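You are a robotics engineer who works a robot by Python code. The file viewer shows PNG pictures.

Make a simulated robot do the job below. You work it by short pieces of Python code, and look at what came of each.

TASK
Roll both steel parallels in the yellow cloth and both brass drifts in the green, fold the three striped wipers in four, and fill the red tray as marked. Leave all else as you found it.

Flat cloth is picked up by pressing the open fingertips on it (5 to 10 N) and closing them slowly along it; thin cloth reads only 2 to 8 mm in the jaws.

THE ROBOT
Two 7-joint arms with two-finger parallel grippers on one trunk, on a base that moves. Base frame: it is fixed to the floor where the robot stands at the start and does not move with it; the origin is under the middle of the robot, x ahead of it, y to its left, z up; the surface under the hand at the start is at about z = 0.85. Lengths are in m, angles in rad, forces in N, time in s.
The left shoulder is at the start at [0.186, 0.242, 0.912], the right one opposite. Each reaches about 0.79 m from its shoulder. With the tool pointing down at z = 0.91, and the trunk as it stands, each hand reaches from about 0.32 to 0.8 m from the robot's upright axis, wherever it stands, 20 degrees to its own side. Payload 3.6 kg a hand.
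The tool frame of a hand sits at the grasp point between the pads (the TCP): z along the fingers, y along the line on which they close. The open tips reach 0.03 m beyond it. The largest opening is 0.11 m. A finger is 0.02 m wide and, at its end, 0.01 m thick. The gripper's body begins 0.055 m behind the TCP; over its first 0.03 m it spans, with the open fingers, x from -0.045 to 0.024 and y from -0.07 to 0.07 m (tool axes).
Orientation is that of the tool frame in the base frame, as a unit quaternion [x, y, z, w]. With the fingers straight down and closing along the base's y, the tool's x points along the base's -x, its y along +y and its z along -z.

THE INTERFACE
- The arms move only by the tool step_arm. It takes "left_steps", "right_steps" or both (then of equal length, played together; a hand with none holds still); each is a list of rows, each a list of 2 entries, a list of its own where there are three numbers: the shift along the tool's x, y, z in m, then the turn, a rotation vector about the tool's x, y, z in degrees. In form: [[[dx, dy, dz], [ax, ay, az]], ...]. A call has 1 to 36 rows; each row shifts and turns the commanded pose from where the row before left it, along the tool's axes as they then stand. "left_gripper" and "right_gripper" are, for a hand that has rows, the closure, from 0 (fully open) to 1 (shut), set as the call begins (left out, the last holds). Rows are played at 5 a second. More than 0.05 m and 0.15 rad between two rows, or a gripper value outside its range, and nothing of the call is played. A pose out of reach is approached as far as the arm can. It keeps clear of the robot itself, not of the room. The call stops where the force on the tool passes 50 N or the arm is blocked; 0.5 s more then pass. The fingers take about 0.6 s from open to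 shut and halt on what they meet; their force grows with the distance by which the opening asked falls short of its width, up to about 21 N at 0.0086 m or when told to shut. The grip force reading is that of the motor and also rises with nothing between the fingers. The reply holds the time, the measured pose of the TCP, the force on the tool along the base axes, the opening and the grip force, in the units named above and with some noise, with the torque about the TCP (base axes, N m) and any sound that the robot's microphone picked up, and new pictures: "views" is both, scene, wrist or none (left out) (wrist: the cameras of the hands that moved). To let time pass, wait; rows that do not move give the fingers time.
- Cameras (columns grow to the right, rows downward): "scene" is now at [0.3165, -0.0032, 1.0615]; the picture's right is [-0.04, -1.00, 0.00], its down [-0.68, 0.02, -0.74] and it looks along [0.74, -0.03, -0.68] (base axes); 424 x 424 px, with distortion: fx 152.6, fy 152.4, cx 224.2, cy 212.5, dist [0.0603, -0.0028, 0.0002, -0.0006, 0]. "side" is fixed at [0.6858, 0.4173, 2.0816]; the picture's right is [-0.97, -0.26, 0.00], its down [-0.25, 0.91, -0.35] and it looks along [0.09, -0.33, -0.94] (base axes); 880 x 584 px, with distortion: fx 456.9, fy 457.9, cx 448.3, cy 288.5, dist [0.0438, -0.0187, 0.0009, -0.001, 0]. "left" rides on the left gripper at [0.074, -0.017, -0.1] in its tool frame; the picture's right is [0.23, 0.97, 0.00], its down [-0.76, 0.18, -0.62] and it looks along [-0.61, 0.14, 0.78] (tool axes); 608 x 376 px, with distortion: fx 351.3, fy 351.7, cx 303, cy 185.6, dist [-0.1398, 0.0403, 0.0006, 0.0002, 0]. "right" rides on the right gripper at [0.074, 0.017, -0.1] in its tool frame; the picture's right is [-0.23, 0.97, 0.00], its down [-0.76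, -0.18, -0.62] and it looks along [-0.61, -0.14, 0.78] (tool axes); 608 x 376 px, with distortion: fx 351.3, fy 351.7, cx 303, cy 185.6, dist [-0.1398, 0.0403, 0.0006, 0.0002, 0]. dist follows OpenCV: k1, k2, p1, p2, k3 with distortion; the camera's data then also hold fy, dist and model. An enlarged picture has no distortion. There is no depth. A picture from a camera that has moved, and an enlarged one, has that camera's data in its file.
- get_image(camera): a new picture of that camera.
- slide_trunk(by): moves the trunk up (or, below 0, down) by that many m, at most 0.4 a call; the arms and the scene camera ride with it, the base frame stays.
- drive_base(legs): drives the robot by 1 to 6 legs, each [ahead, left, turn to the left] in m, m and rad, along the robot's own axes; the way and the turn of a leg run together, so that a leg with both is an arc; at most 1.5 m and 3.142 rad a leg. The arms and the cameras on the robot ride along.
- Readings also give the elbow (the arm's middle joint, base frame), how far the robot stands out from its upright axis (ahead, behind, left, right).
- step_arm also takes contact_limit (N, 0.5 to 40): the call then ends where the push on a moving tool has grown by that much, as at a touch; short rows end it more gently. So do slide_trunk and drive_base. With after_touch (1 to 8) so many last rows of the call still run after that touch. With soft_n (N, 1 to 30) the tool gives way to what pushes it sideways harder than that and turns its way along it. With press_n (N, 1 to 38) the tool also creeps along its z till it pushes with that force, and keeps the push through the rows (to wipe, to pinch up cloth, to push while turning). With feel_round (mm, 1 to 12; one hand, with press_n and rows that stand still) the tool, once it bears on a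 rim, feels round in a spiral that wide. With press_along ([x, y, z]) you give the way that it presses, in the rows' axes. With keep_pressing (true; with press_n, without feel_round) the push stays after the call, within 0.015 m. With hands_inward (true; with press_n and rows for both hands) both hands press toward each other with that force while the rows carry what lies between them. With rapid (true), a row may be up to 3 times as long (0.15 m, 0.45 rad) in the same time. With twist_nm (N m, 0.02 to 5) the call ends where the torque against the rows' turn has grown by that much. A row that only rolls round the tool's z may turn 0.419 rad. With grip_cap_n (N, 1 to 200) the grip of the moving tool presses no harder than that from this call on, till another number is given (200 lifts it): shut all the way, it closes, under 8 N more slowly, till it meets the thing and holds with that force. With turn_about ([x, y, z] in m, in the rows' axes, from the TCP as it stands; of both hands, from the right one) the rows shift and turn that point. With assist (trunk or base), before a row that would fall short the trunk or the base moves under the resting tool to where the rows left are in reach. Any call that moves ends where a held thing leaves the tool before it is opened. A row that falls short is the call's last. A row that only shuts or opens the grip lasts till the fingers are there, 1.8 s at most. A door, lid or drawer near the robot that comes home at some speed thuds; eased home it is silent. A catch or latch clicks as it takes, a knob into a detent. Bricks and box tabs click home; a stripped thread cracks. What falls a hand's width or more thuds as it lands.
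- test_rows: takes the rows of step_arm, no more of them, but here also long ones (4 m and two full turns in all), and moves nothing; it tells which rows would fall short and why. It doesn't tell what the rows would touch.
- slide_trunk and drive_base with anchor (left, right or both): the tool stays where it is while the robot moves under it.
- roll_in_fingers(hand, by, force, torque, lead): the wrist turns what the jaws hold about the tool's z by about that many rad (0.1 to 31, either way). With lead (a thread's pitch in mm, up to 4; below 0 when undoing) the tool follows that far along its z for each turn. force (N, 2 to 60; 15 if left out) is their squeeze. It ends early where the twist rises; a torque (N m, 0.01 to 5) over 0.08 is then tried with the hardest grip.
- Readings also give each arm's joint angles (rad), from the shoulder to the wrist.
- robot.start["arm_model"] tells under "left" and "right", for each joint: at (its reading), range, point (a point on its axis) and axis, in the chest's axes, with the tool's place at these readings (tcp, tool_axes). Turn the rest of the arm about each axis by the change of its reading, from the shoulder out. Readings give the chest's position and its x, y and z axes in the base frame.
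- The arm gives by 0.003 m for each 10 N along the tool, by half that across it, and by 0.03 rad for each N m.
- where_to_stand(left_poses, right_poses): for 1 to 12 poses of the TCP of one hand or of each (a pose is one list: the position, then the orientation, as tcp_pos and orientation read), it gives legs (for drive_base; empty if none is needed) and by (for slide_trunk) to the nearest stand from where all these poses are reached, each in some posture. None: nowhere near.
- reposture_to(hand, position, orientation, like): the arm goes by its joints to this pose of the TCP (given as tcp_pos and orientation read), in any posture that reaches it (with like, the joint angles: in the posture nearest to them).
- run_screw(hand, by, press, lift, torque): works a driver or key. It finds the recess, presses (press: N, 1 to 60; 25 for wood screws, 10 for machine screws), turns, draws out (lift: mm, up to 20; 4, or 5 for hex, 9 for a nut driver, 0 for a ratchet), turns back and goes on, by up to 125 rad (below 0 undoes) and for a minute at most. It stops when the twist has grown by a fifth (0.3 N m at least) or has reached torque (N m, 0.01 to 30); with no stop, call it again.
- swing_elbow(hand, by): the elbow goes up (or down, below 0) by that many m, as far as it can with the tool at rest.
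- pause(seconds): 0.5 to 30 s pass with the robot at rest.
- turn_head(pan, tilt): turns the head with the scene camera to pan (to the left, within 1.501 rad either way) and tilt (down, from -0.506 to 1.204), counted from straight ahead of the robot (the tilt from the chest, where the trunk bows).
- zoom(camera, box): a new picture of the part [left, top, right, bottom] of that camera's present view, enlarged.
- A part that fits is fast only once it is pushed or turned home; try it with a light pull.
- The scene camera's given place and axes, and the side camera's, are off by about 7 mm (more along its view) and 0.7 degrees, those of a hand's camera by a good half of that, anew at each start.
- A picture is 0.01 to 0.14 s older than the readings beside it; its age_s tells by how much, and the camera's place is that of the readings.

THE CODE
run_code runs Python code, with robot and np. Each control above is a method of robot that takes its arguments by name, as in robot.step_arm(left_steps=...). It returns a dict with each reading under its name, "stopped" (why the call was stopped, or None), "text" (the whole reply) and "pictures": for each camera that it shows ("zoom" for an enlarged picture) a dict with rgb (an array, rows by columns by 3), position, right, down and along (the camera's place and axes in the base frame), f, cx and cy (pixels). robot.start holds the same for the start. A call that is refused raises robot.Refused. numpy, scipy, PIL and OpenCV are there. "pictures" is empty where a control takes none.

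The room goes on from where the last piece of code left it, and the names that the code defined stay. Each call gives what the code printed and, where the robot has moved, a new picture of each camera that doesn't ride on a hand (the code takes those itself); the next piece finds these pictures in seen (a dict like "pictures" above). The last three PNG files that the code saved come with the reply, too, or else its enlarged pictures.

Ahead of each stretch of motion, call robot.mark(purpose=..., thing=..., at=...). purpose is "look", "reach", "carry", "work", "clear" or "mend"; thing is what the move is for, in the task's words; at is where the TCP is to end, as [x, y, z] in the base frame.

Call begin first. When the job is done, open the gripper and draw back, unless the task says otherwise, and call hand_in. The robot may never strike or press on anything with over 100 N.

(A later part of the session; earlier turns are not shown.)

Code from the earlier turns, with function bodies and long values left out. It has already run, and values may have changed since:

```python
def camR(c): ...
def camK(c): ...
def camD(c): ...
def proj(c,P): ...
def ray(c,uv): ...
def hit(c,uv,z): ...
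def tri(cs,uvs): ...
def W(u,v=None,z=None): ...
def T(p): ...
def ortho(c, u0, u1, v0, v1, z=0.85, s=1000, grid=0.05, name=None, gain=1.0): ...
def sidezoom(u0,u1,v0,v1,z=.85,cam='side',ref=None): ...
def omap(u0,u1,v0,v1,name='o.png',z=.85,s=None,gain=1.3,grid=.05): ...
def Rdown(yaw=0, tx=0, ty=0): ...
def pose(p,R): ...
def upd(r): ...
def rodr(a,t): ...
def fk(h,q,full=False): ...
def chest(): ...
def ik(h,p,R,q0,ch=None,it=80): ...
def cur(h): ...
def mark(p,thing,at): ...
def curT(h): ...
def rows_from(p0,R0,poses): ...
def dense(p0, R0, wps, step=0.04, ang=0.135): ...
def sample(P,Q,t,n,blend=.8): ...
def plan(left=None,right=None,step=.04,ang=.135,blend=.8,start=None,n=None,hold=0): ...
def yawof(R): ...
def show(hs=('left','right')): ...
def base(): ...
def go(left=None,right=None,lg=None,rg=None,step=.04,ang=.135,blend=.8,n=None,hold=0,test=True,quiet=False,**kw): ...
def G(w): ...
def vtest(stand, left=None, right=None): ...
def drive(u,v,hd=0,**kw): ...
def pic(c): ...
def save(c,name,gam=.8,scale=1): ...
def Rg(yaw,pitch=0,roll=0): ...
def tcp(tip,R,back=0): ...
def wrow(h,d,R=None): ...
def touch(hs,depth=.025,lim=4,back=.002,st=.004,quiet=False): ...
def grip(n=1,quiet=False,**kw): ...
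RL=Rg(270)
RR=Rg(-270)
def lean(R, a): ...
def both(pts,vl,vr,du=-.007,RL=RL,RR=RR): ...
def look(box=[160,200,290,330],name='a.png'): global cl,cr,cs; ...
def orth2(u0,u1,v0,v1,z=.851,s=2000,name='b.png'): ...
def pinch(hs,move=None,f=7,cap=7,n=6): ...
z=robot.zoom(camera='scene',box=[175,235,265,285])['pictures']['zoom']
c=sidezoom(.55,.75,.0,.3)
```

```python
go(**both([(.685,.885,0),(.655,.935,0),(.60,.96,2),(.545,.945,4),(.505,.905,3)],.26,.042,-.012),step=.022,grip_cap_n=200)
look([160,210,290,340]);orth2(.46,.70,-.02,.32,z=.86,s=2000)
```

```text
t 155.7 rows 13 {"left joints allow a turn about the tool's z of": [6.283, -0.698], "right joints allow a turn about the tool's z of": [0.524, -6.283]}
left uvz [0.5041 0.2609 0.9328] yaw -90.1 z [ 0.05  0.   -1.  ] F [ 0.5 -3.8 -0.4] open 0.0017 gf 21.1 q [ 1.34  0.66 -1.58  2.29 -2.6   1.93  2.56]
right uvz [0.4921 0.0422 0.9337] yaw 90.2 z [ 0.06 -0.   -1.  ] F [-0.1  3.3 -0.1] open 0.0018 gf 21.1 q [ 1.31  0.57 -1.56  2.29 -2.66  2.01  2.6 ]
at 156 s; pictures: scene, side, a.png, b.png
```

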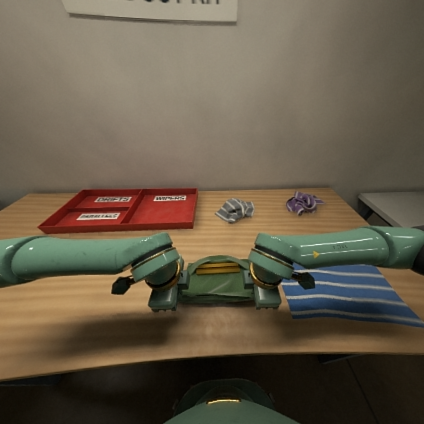

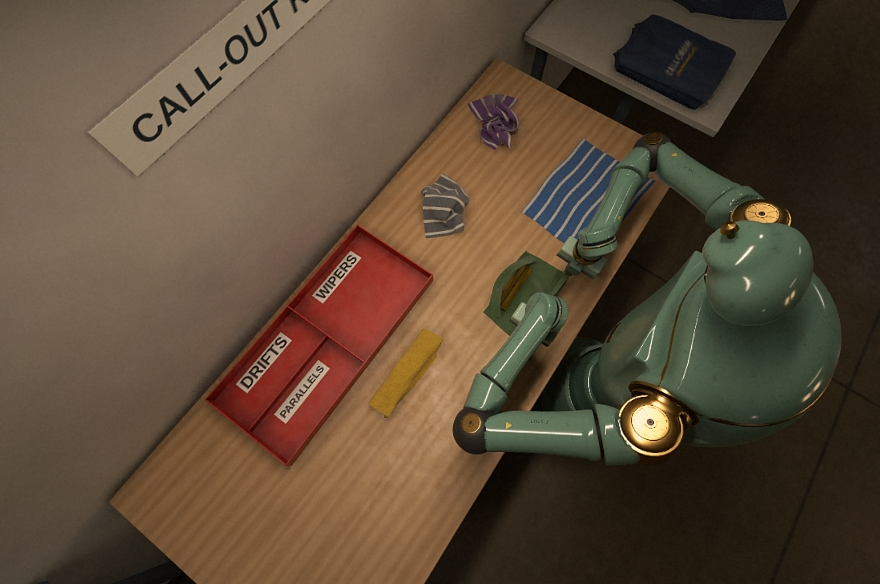

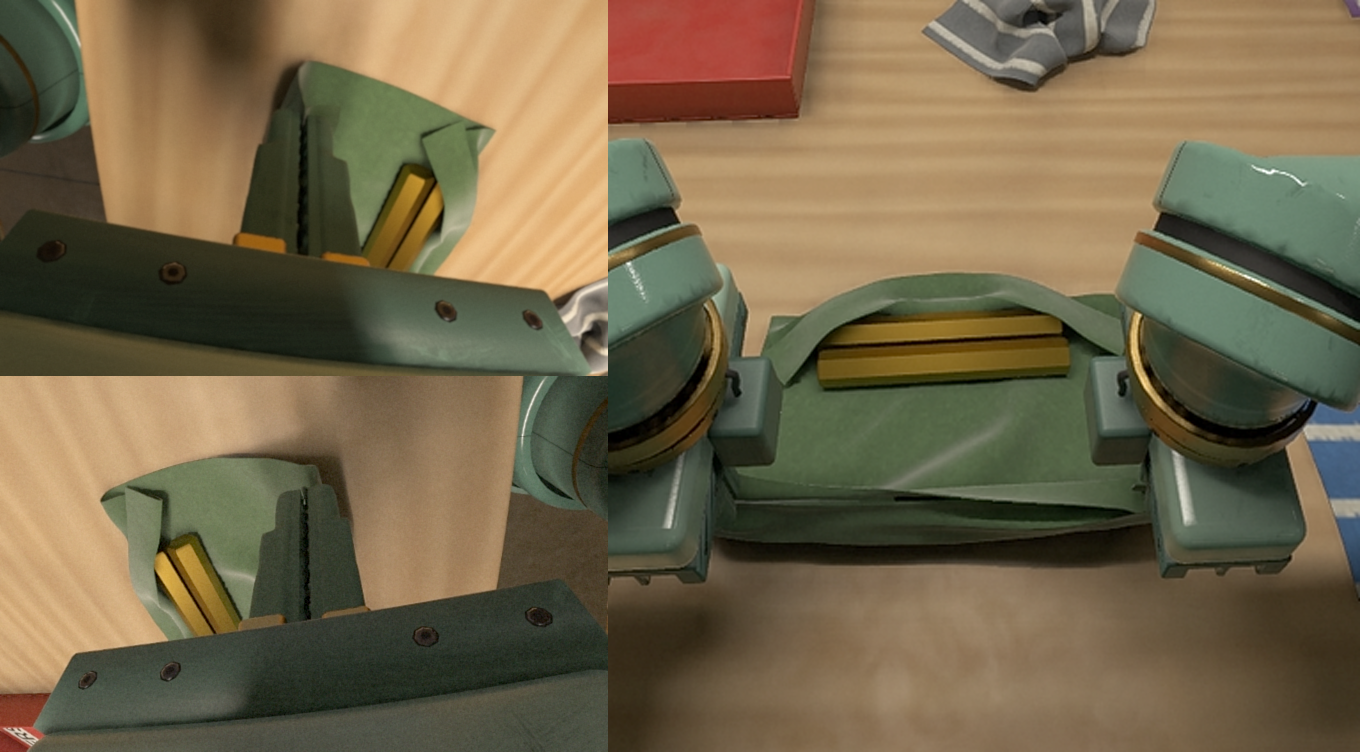

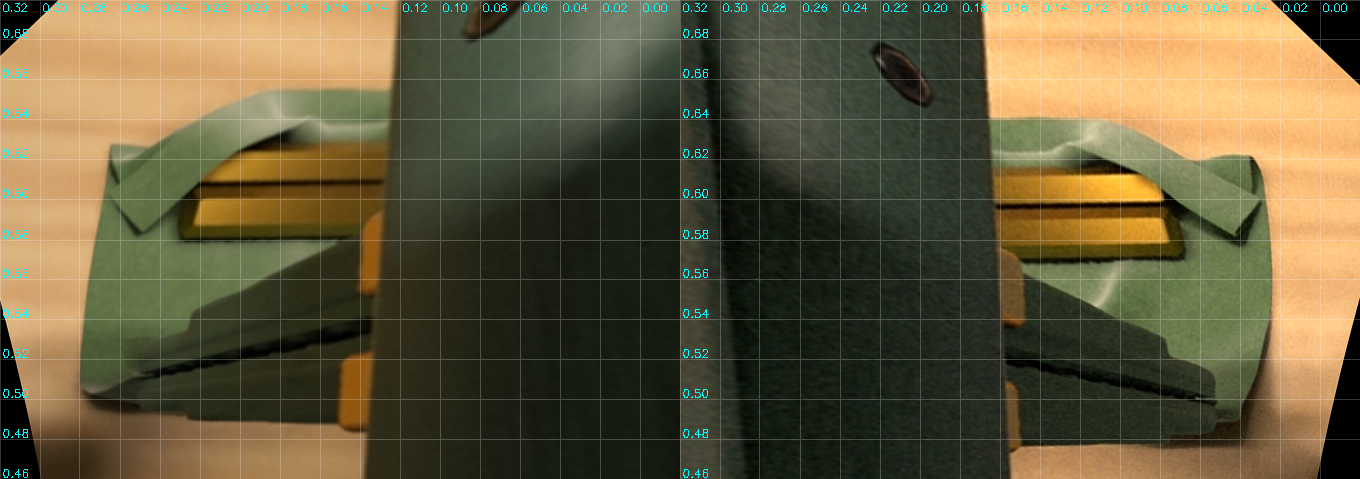

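```python
go(**both([(.478,.878,1),(.462,.858,0),(.456,.854,0)],.2575,.0455,-.012),step=.012,hold=1)
look([160,230,290,360],'c.png')
go(**both([(.448,.856,0,.006),(.45,.885,0,.015),(.53,.905,0),(.60,.905,0)],.245,.055,-.012),lg=G(.024),rg=G(.024),step=.03)
look([160,210,290,340]);orth2(.40,.70,-.02,.32,z=.86,s=2000)
```

```text
t 157.6 rows 7 {"left joints allow a turn about the tool's z of": [6.283, -0.524], "right joints allow a turn about the tool's z of": [0.349, -6.283]}
left uvz [0.4564 0.2568 0.8856] yaw -90.2 z [ 0.  0. -1.] F [ 1.5 -0.9  5.6] open 0.0017 gf 20.3 q [ 1.21  0.65 -1.66  2.33 -2.72  1.9   2.66]
right uvz [0.4438 0.0455 0.8835] yaw 89.7 z [-0.01  0.   -1.  ] F [0.2 1.4 1.2] open 0.0018 gf 21.3 q [ 1.17  0.55 -1.65  2.31 -2.78  1.97  2.69]
t 160.8 rows 10 {"left joints allow a turn about the tool's z of": [5.585, -1.047], "right joints allow a turn about the tool's z of": [0.873, -5.585]}
left uvz [0.599  0.2462 0.9318] yaw -90.1 z [-0.  0. -1.] F [0.3 0.  0.1] open 0.0238 gf 0.1 q [ 1.4   0.55 -1.53  1.88 -2.44  1.87  2.3 ]
right uvz [0.5882 0.0542 0.9347] yaw 90.4 z [ 0. -0. -1.] F [-0.4 -0.1 -0.2] open 0.0238 gf 0.0 q [ 1.36  0.49 -1.48  1.89 -2.51  1.95  2.32]
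at 161 s; pictures: scene, side, c.png, a.png, b.png
```

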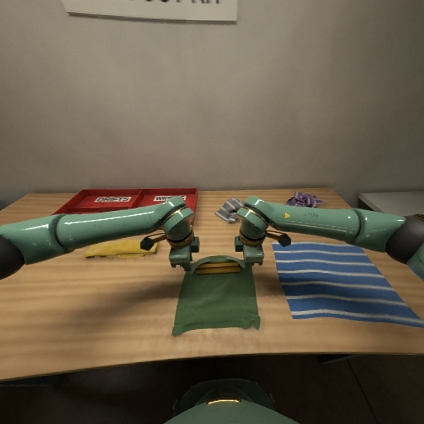

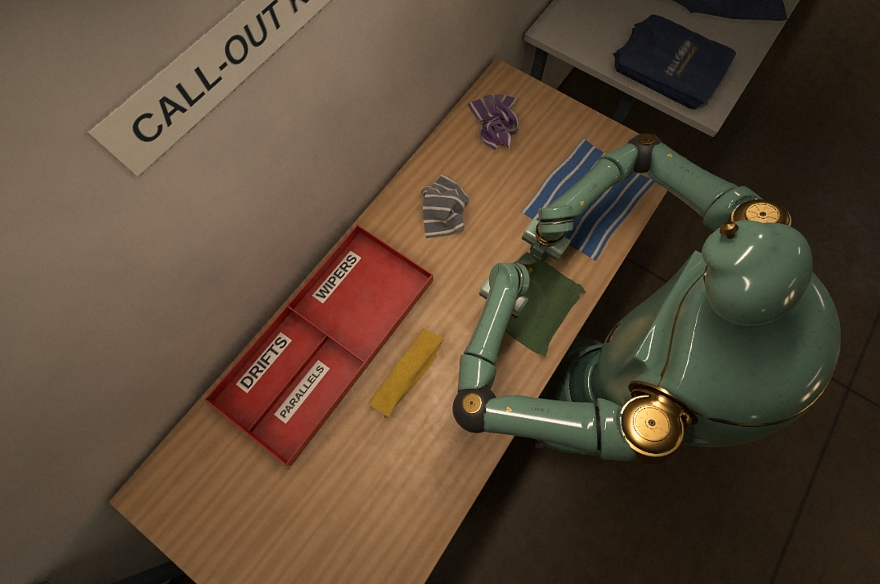

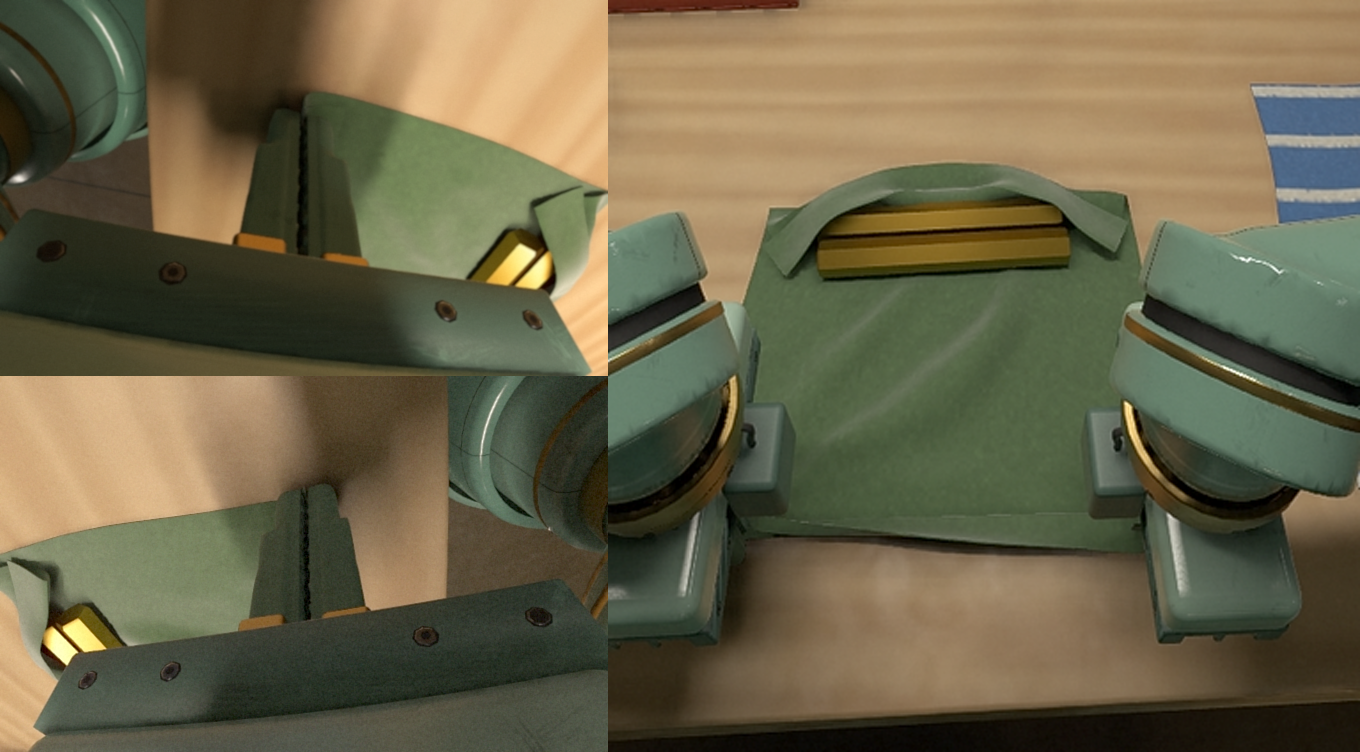

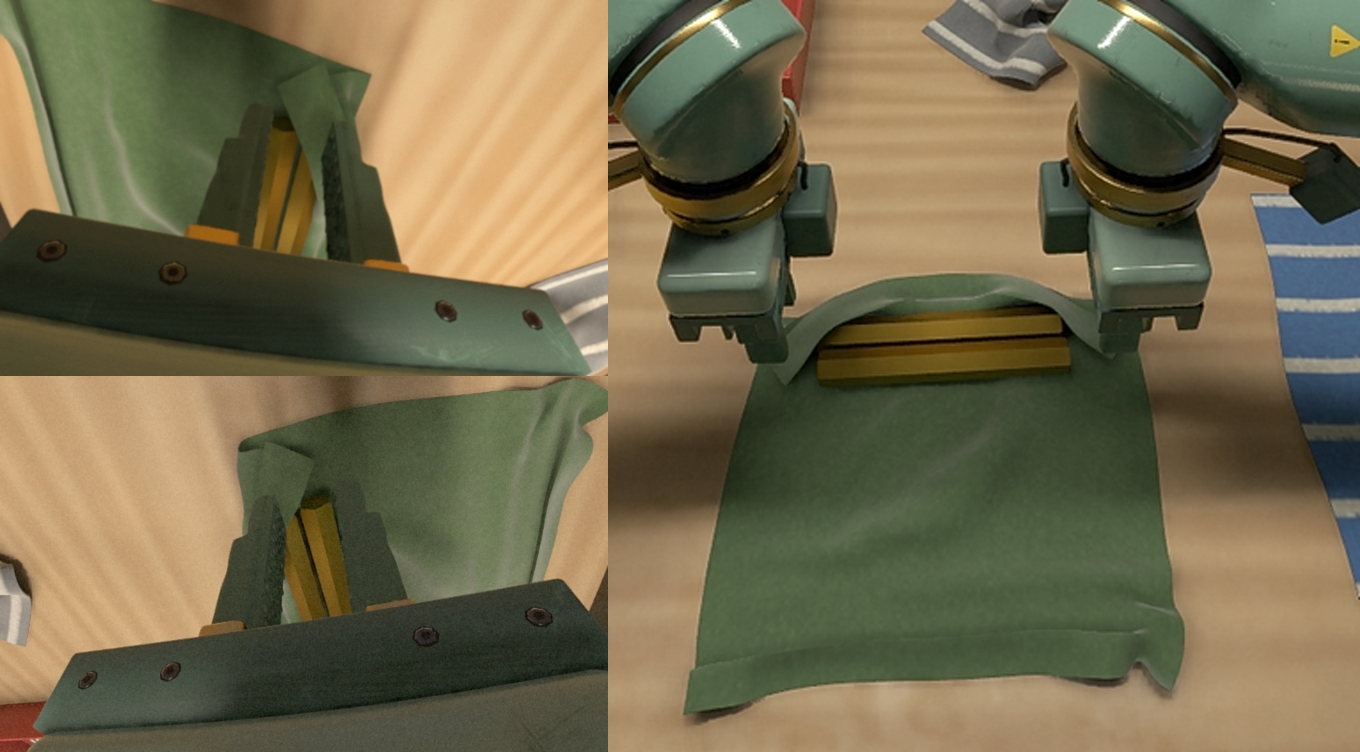

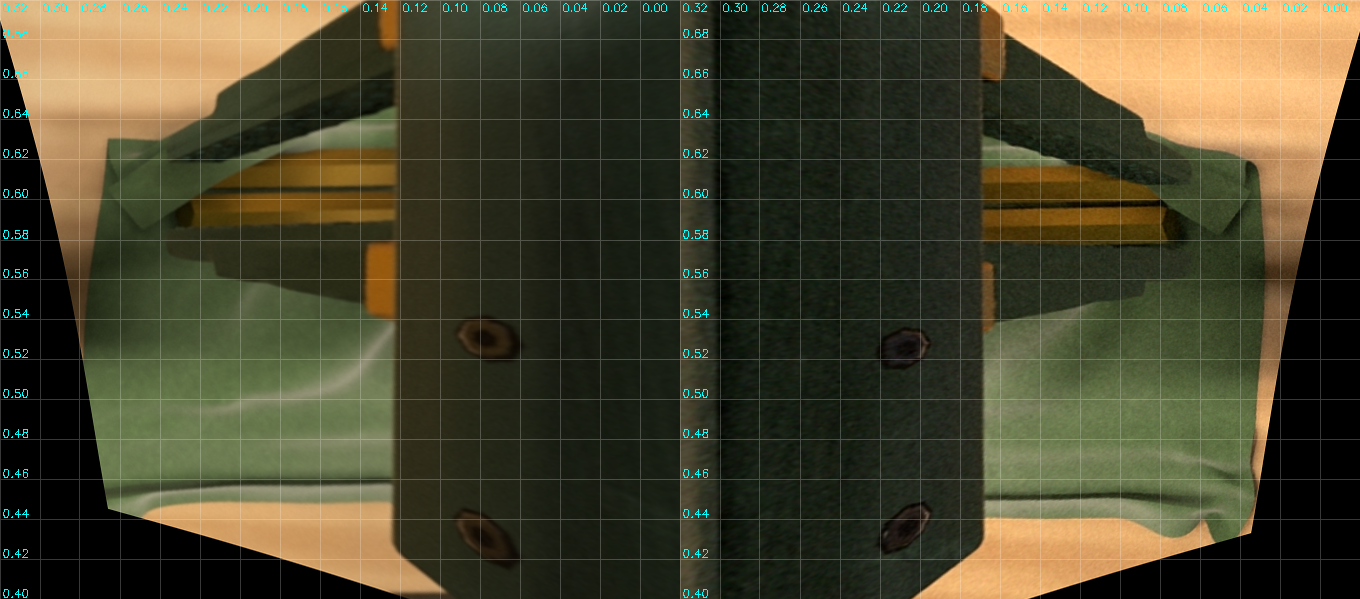

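```python
z1=robot.zoom(camera='scene',box=[180,240,260,285])['pictures']['zoom'];save(z1,'c.png',.7,2.5)
z2=robot.zoom(camera='left',box=[230,50,410,260])['pictures']['zoom'];save(z2,'b.png',.7,1.5)
z3=sidezoom(.55,.7,.02,.28);save(z3,'a.png',.6)
```

```text
at 161 s; pictures: c.png, b.png, a.png
```

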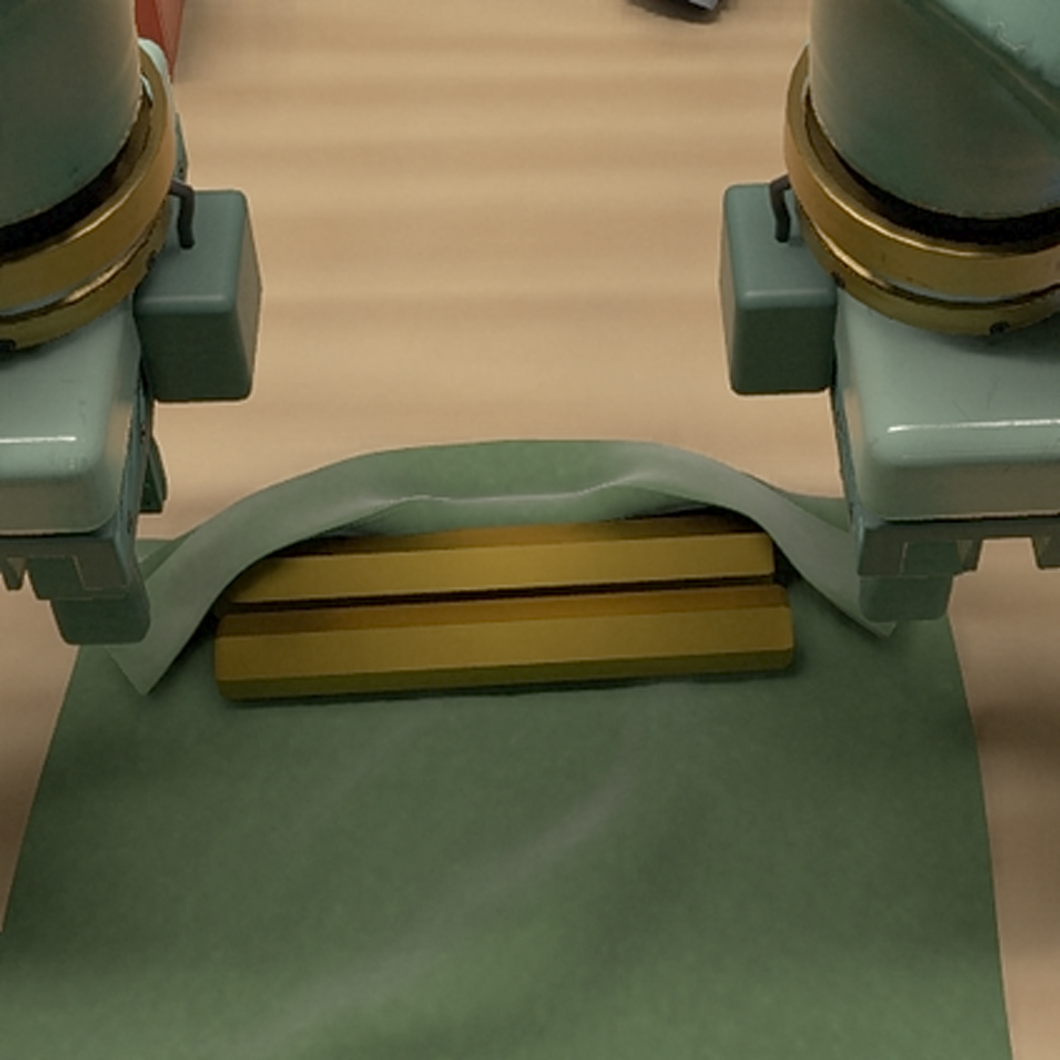

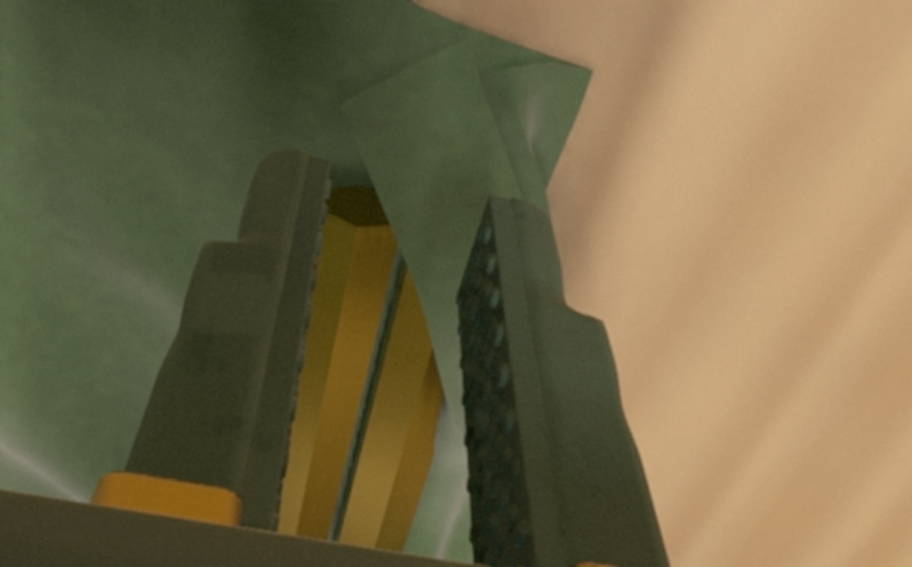

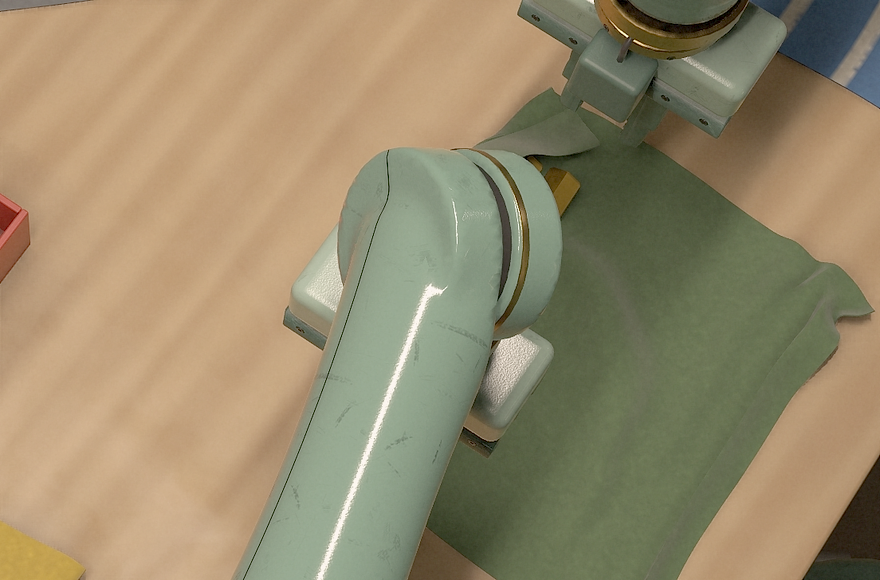

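```python
mark('mend','green cloth',tcp([.61,.242,.858],RL))
go(**both([(.594,.885,14),(.594,.8635,20)],.243,.055,-.005),lg=G(.04),rg=G(.04),step=.012)
look([170,220,280,330],'c.png')
go(**both([(.611,.8575,20)],.243,.055,-.005),lg=1,rg=1,n=5,hold=2,grip_cap_n=7)
look([170,220,280,330])
```

```text
t 162.2 rows 4 {"left joints allow a turn about the tool's z of": [6.283, -0.349], "right joints allow a turn about the tool's z of": [0.175, -6.283]}
left uvz [0.5836 0.2428 0.8916] yaw -89.7 z [ 0.34  0.   -0.94] F [ 0.3  0.4 -0.4] open 0.0397 gf 0.0 q [ 1.37  0.57 -1.75  2.1  -2.86  1.72  2.68]
right uvz [0.5787 0.0551 0.8917] yaw 89.7 z [ 0.34 -0.01 -0.94] F [-0.3 -0.3 -0.3] open 0.0398 gf 0.1 q [ 1.38  0.5  -1.77  2.08 -2.86  1.74  2.73]
t 164.4 rows 7 {'left_mean force': [0.08, 0.3, 0.8], 'right_mean force': [-0.64, -0.21, 0.07], "left joints allow a turn about the tool's z of": [6.283, -0.349], "right joints allow a turn about the tool's z of": [0.349, -6.283]}
left uvz [0.6009 0.2435 0.8857] yaw -90.0 z [ 0.34  0.   -0.94] F [0.5 0.2 0.1] open 0.0092 gf 0.1 q [ 1.36  0.57 -1.73  2.03 -2.84  1.68  2.65]
right uvz [0.5957 0.0556 0.886 ] yaw 90.0 z [ 0.34  0.   -0.94] F [-0.4 -0.4 -0.4] open 0.0089 gf 0.1 q [ 1.37  0.5  -1.74  2.01 -2.84  1.69  2.69]
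at 164 s; pictures: scene, side, c.png, a.png
```

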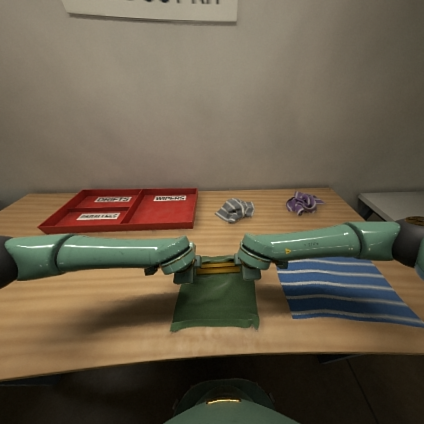

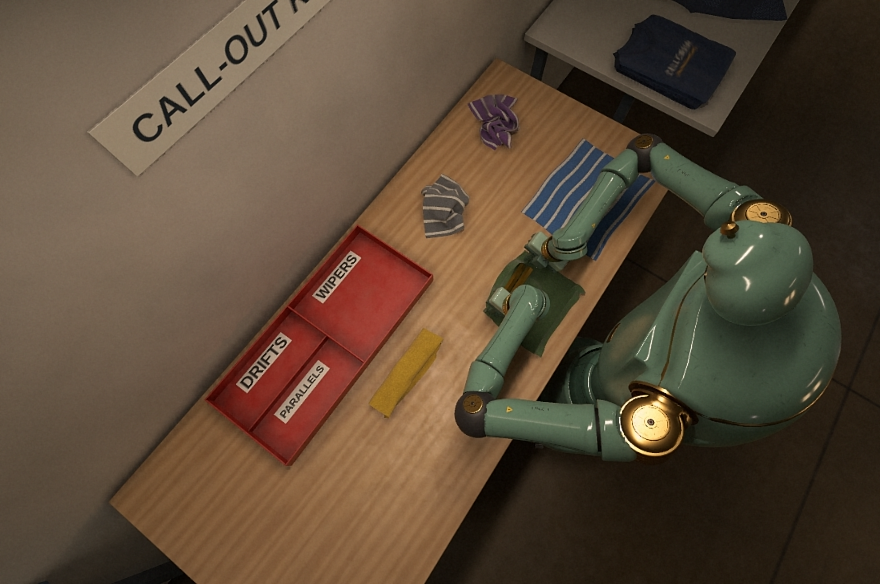

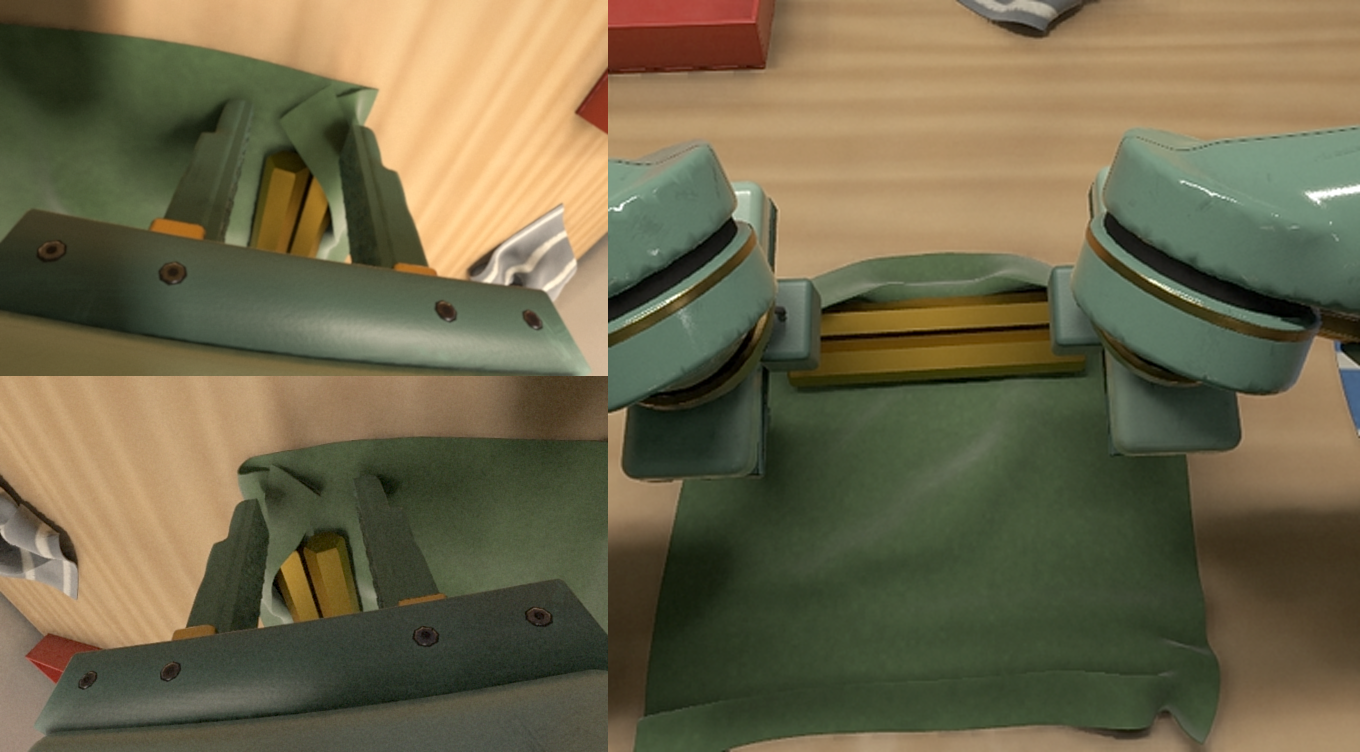

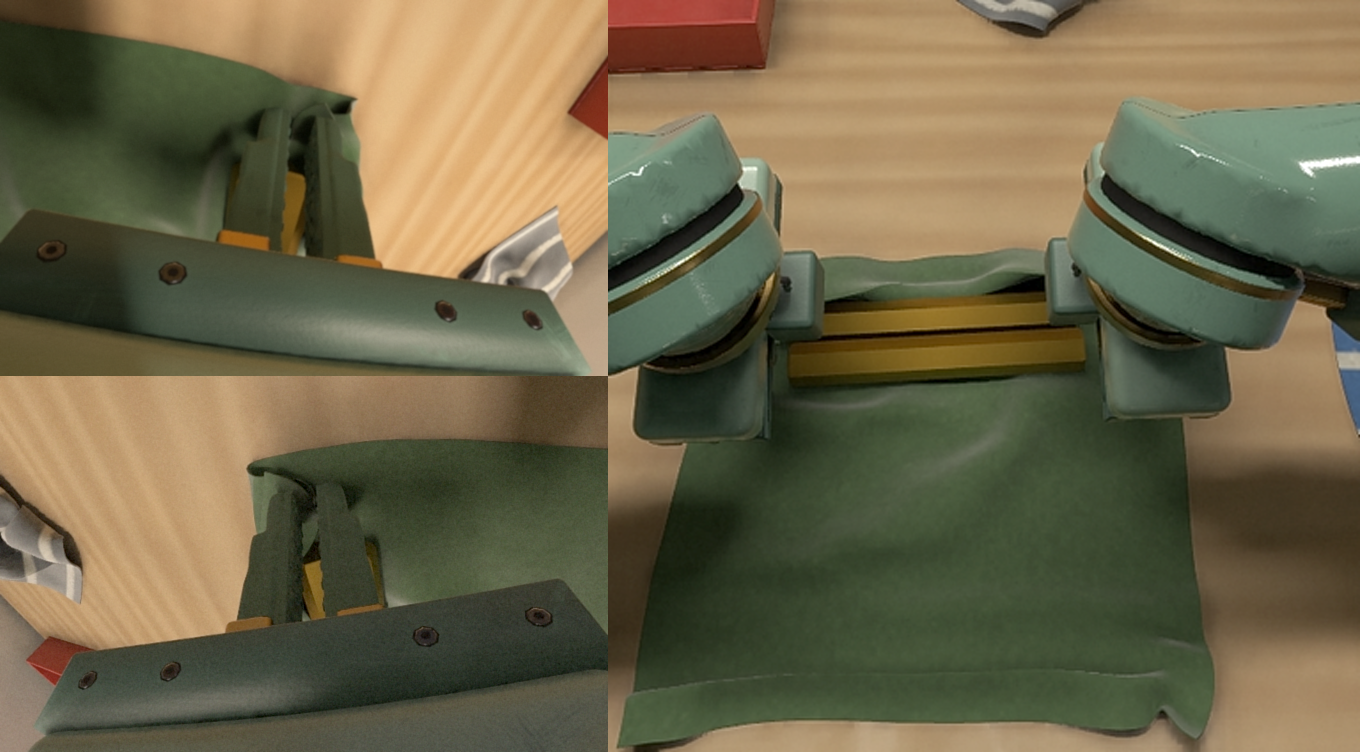

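```python
z1=robot.zoom(camera='left',box=[210,60,390,200])['pictures']['zoom'];save(z1,'a.png',.55,1.5)
z2=robot.zoom(camera='right',box=[220,60,400,200])['pictures']['zoom'];save(z2,'b.png',.5,1.5)
```

```text
at 164 s; pictures: a.png, b.png
```

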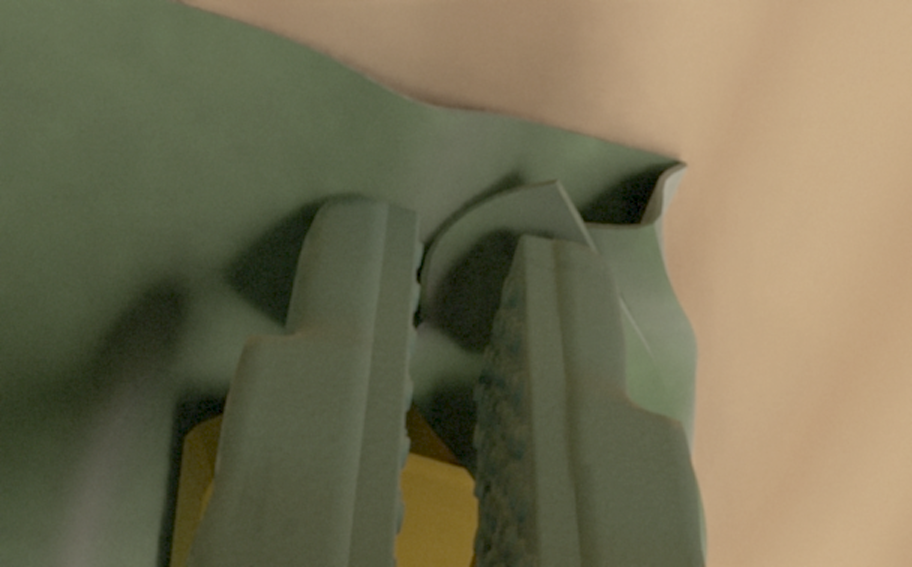

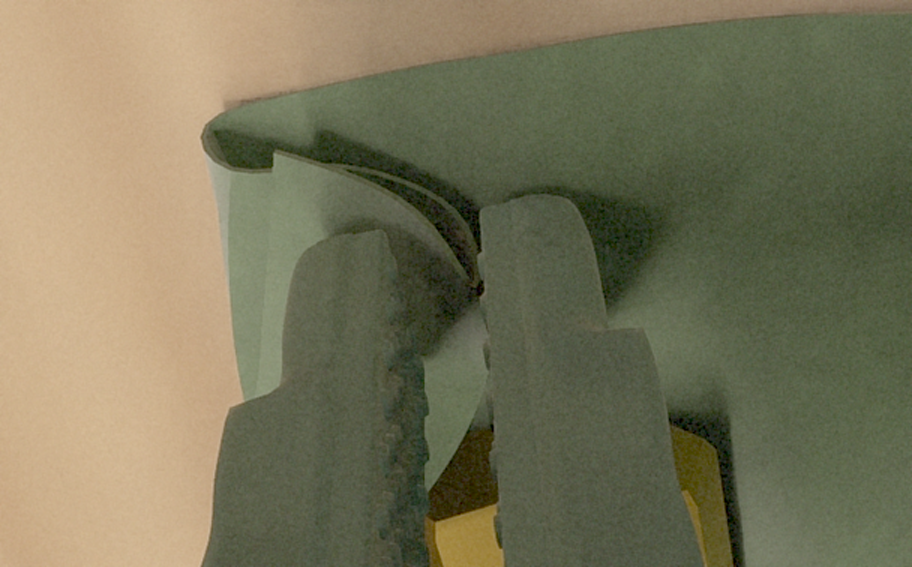

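```python
go(**both([(.6155,.858,20)],.243,.055,-.005),lg=1,rg=1,n=2,hold=1,grip_cap_n=200)
go(**both([(.617,.885,14),(.607,.893,10)],.245,.053,-.005),step=.01)
look([170,220,280,330])
```

```text
t 165.6 rows 3 {"left joints allow a turn about the tool's z of": [6.283, -0.349], "right joints allow a turn about the tool's z of": [0.349, -6.283]}
left uvz [0.6053 0.2424 0.886 ] yaw -90.0 z [ 0.34  0.   -0.94] F [0.1 0.4 0.3] open 0.0017 gf 5.9 q [ 1.36  0.56 -1.72  2.02 -2.83  1.67  2.64]
right uvz [0.6002 0.0548 0.8862] yaw 90.0 z [ 0.35  0.   -0.94] F [-0.6 -0.3  0. ] open 0.0018 gf 21.1 q [ 1.37  0.5  -1.74  2.   -2.84  1.69  2.68]
t 167.2 rows 5 {"left joints allow a turn about the tool's z of": [6.109, -0.698], "right joints allow a turn about the tool's z of": [0.698, -6.109]}
left uvz [0.6018 0.2452 0.9233] yaw -90.0 z [ 0.17 -0.   -0.99] F [0. 0. 0.] open 0.0017 gf 6.7 q [ 1.43  0.57 -1.63  1.98 -2.56  1.74  2.48]
right uvz [0.5969 0.0527 0.9226] yaw 90.3 z [ 0.17 -0.   -0.98] F [-0.4 -0.3 -0.3] open 0.0018 gf 20.9 q [ 1.44  0.5  -1.65  1.97 -2.57  1.76  2.52]
at 167 s; pictures: scene, side, a.png
```

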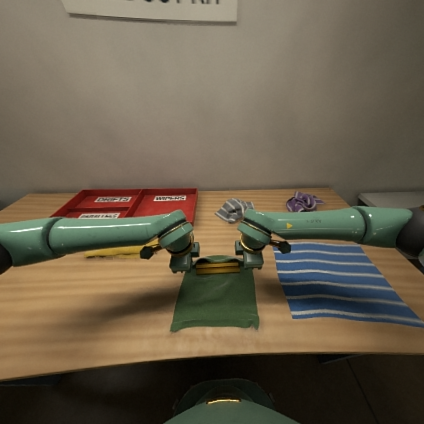

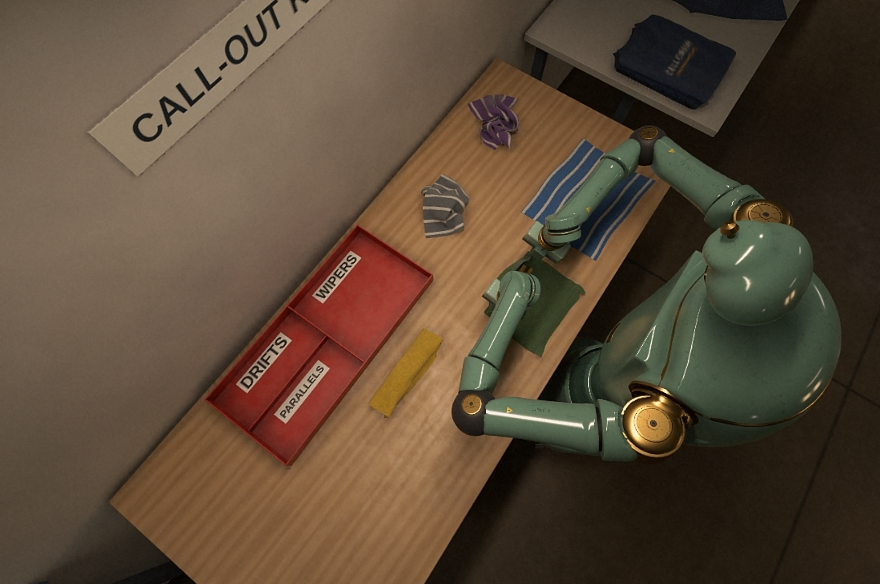

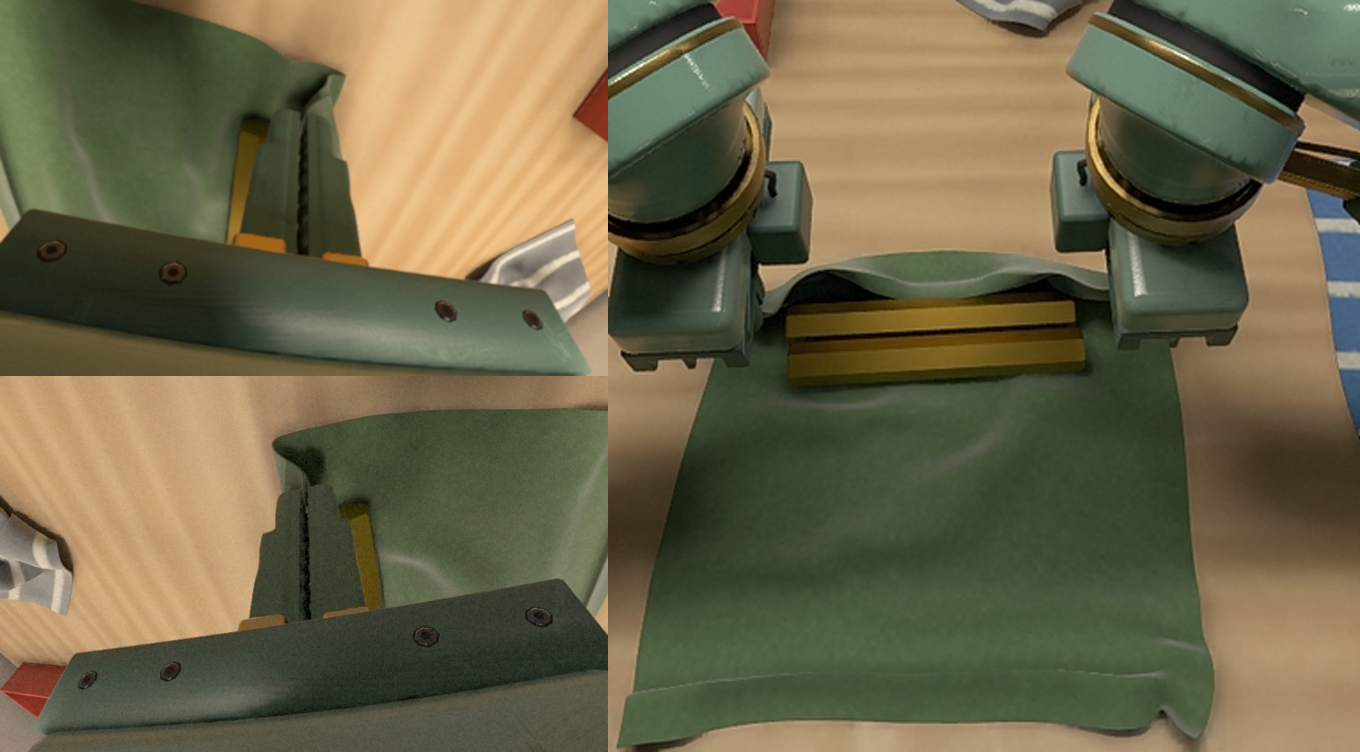

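```python
go(**both([(.603,.908,8),(.58,.90,8),(.567,.882,10)],.253,.045,-.006),step=.011,hold=2)
look([170,220,280,330])
```

```text
t 169.0 rows 8 {'left_mean force': [0.84, -0.36, -0.26], 'right_mean force': [0.16, -0.04, -0.19], "left joints allow a turn about the tool's z of": [6.283, -0.524], "right joints allow a turn about the tool's z of": [0.524, -6.283]}
left uvz [0.5621 0.2532 0.9111] yaw -90.0 z [ 0.17 -0.   -0.98] F [ 0.9 -0.  -0.1] open 0.0017 gf 6.7 q [ 1.39  0.62 -1.67  2.13 -2.65  1.76  2.58]
right uvz [0.5561 0.0464 0.9114] yaw 89.8 z [ 0.17 -0.   -0.99] F [ 0.2 -0.  -0.2] open 0.0018 gf 20.9 q [ 1.41  0.54 -1.7   2.11 -2.63  1.78  2.64]
at 169 s; pictures: scene, side, a.png
```

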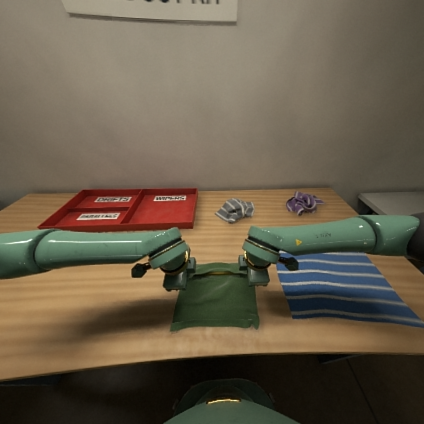

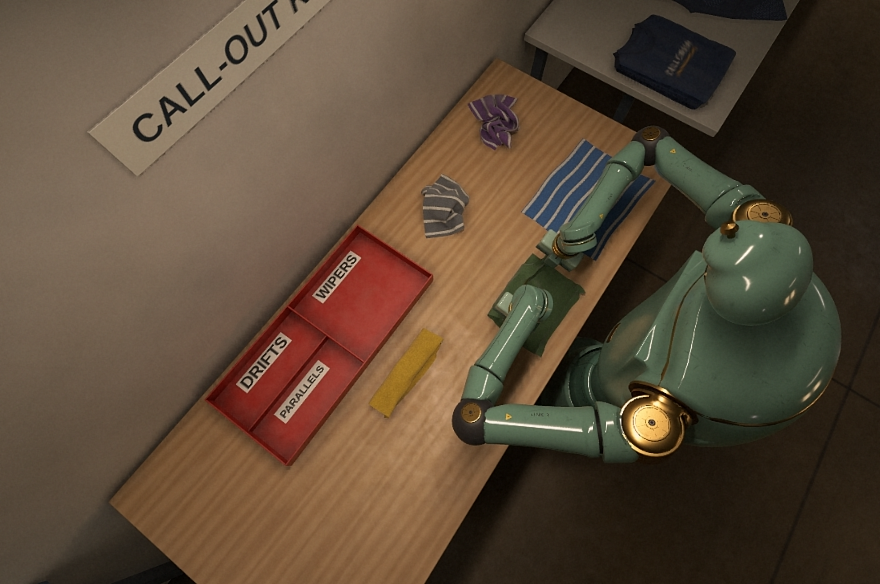

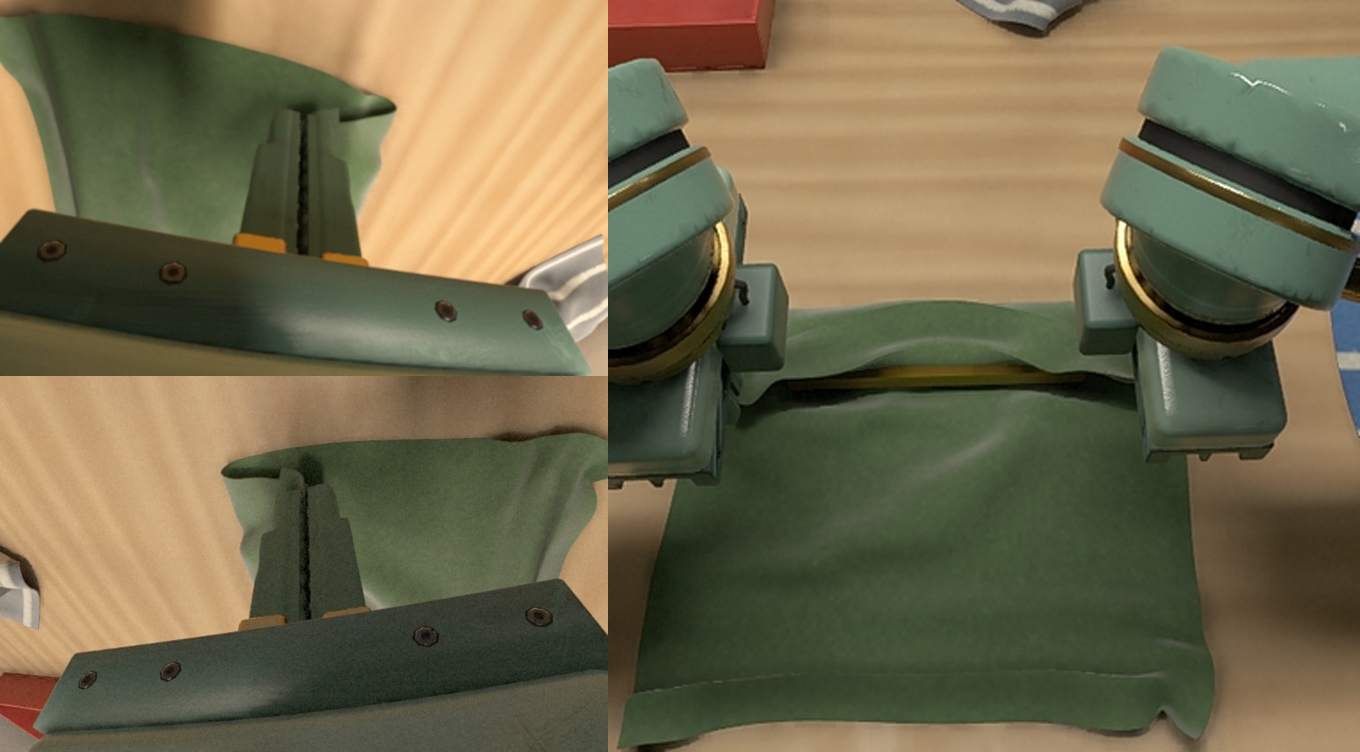

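```python
go(**both([(.561,.866,10)],.258,.040,-.006),step=.007,hold=2)
look([170,220,280,330],'c.png')
mark('reach','green cloth',tcp([.46,.22,.852],RL))
go(**both([(.548,.866,8,.007),(.52,.875,4,.012)],.256,.042,-.006),lg=G(.03),rg=G(.03),quiet=True)
go(**both([(.46,.885,0,.025)],.22,.08,-.009))
look([160,230,290,360]);orth2(.38,.68,.0,.3,s=2200)
```

```text
t 170.1 rows 5 {'left_mean force': [0.45, -0.32, -0.39], 'right_mean force': [0.09, -0.02, -0.07], "left joints allow a turn about the tool's z of": [6.283, -0.524], "right joints allow a turn about the tool's z of": [0.524, -6.283]}
left uvz [0.5555 0.2583 0.8951] yaw -90.1 z [ 0.17 -0.   -0.98] F [ 0.6 -0.2 -0.1] open 0.0017 gf 6.0 q [ 1.35  0.64 -1.69  2.13 -2.68  1.74  2.59]
right uvz [0.5495 0.0393 0.896 ] yaw 89.8 z [ 0.17 -0.   -0.98] F [0.1 0.1 0. ] open 0.0018 gf 21.0 q [ 1.38  0.56 -1.72  2.12 -2.68  1.75  2.66]
t 172.7 rows 3 {"left joints allow a turn about the tool's z of": [6.283, -0.524], "right joints allow a turn about the tool's z of": [0.349, -6.283]}
left uvz [0.4599 0.22   0.9154] yaw -90.1 z [ 0.  0. -1.] F [-0.1 -0.4 -0.5] open 0.0298 gf 0.2 q [ 1.34  0.51 -1.68  2.3  -2.61  1.91  2.77]
right uvz [0.4515 0.0802 0.9146] yaw 89.9 z [-0.  0. -1.] F [-0.1 -0.  -0.2] open 0.0298 gf 0.1 q [ 1.33  0.42 -1.69  2.27 -2.61  1.93  2.82]
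at 173 s; pictures: scene, side, c.png, a.png, b.png
```

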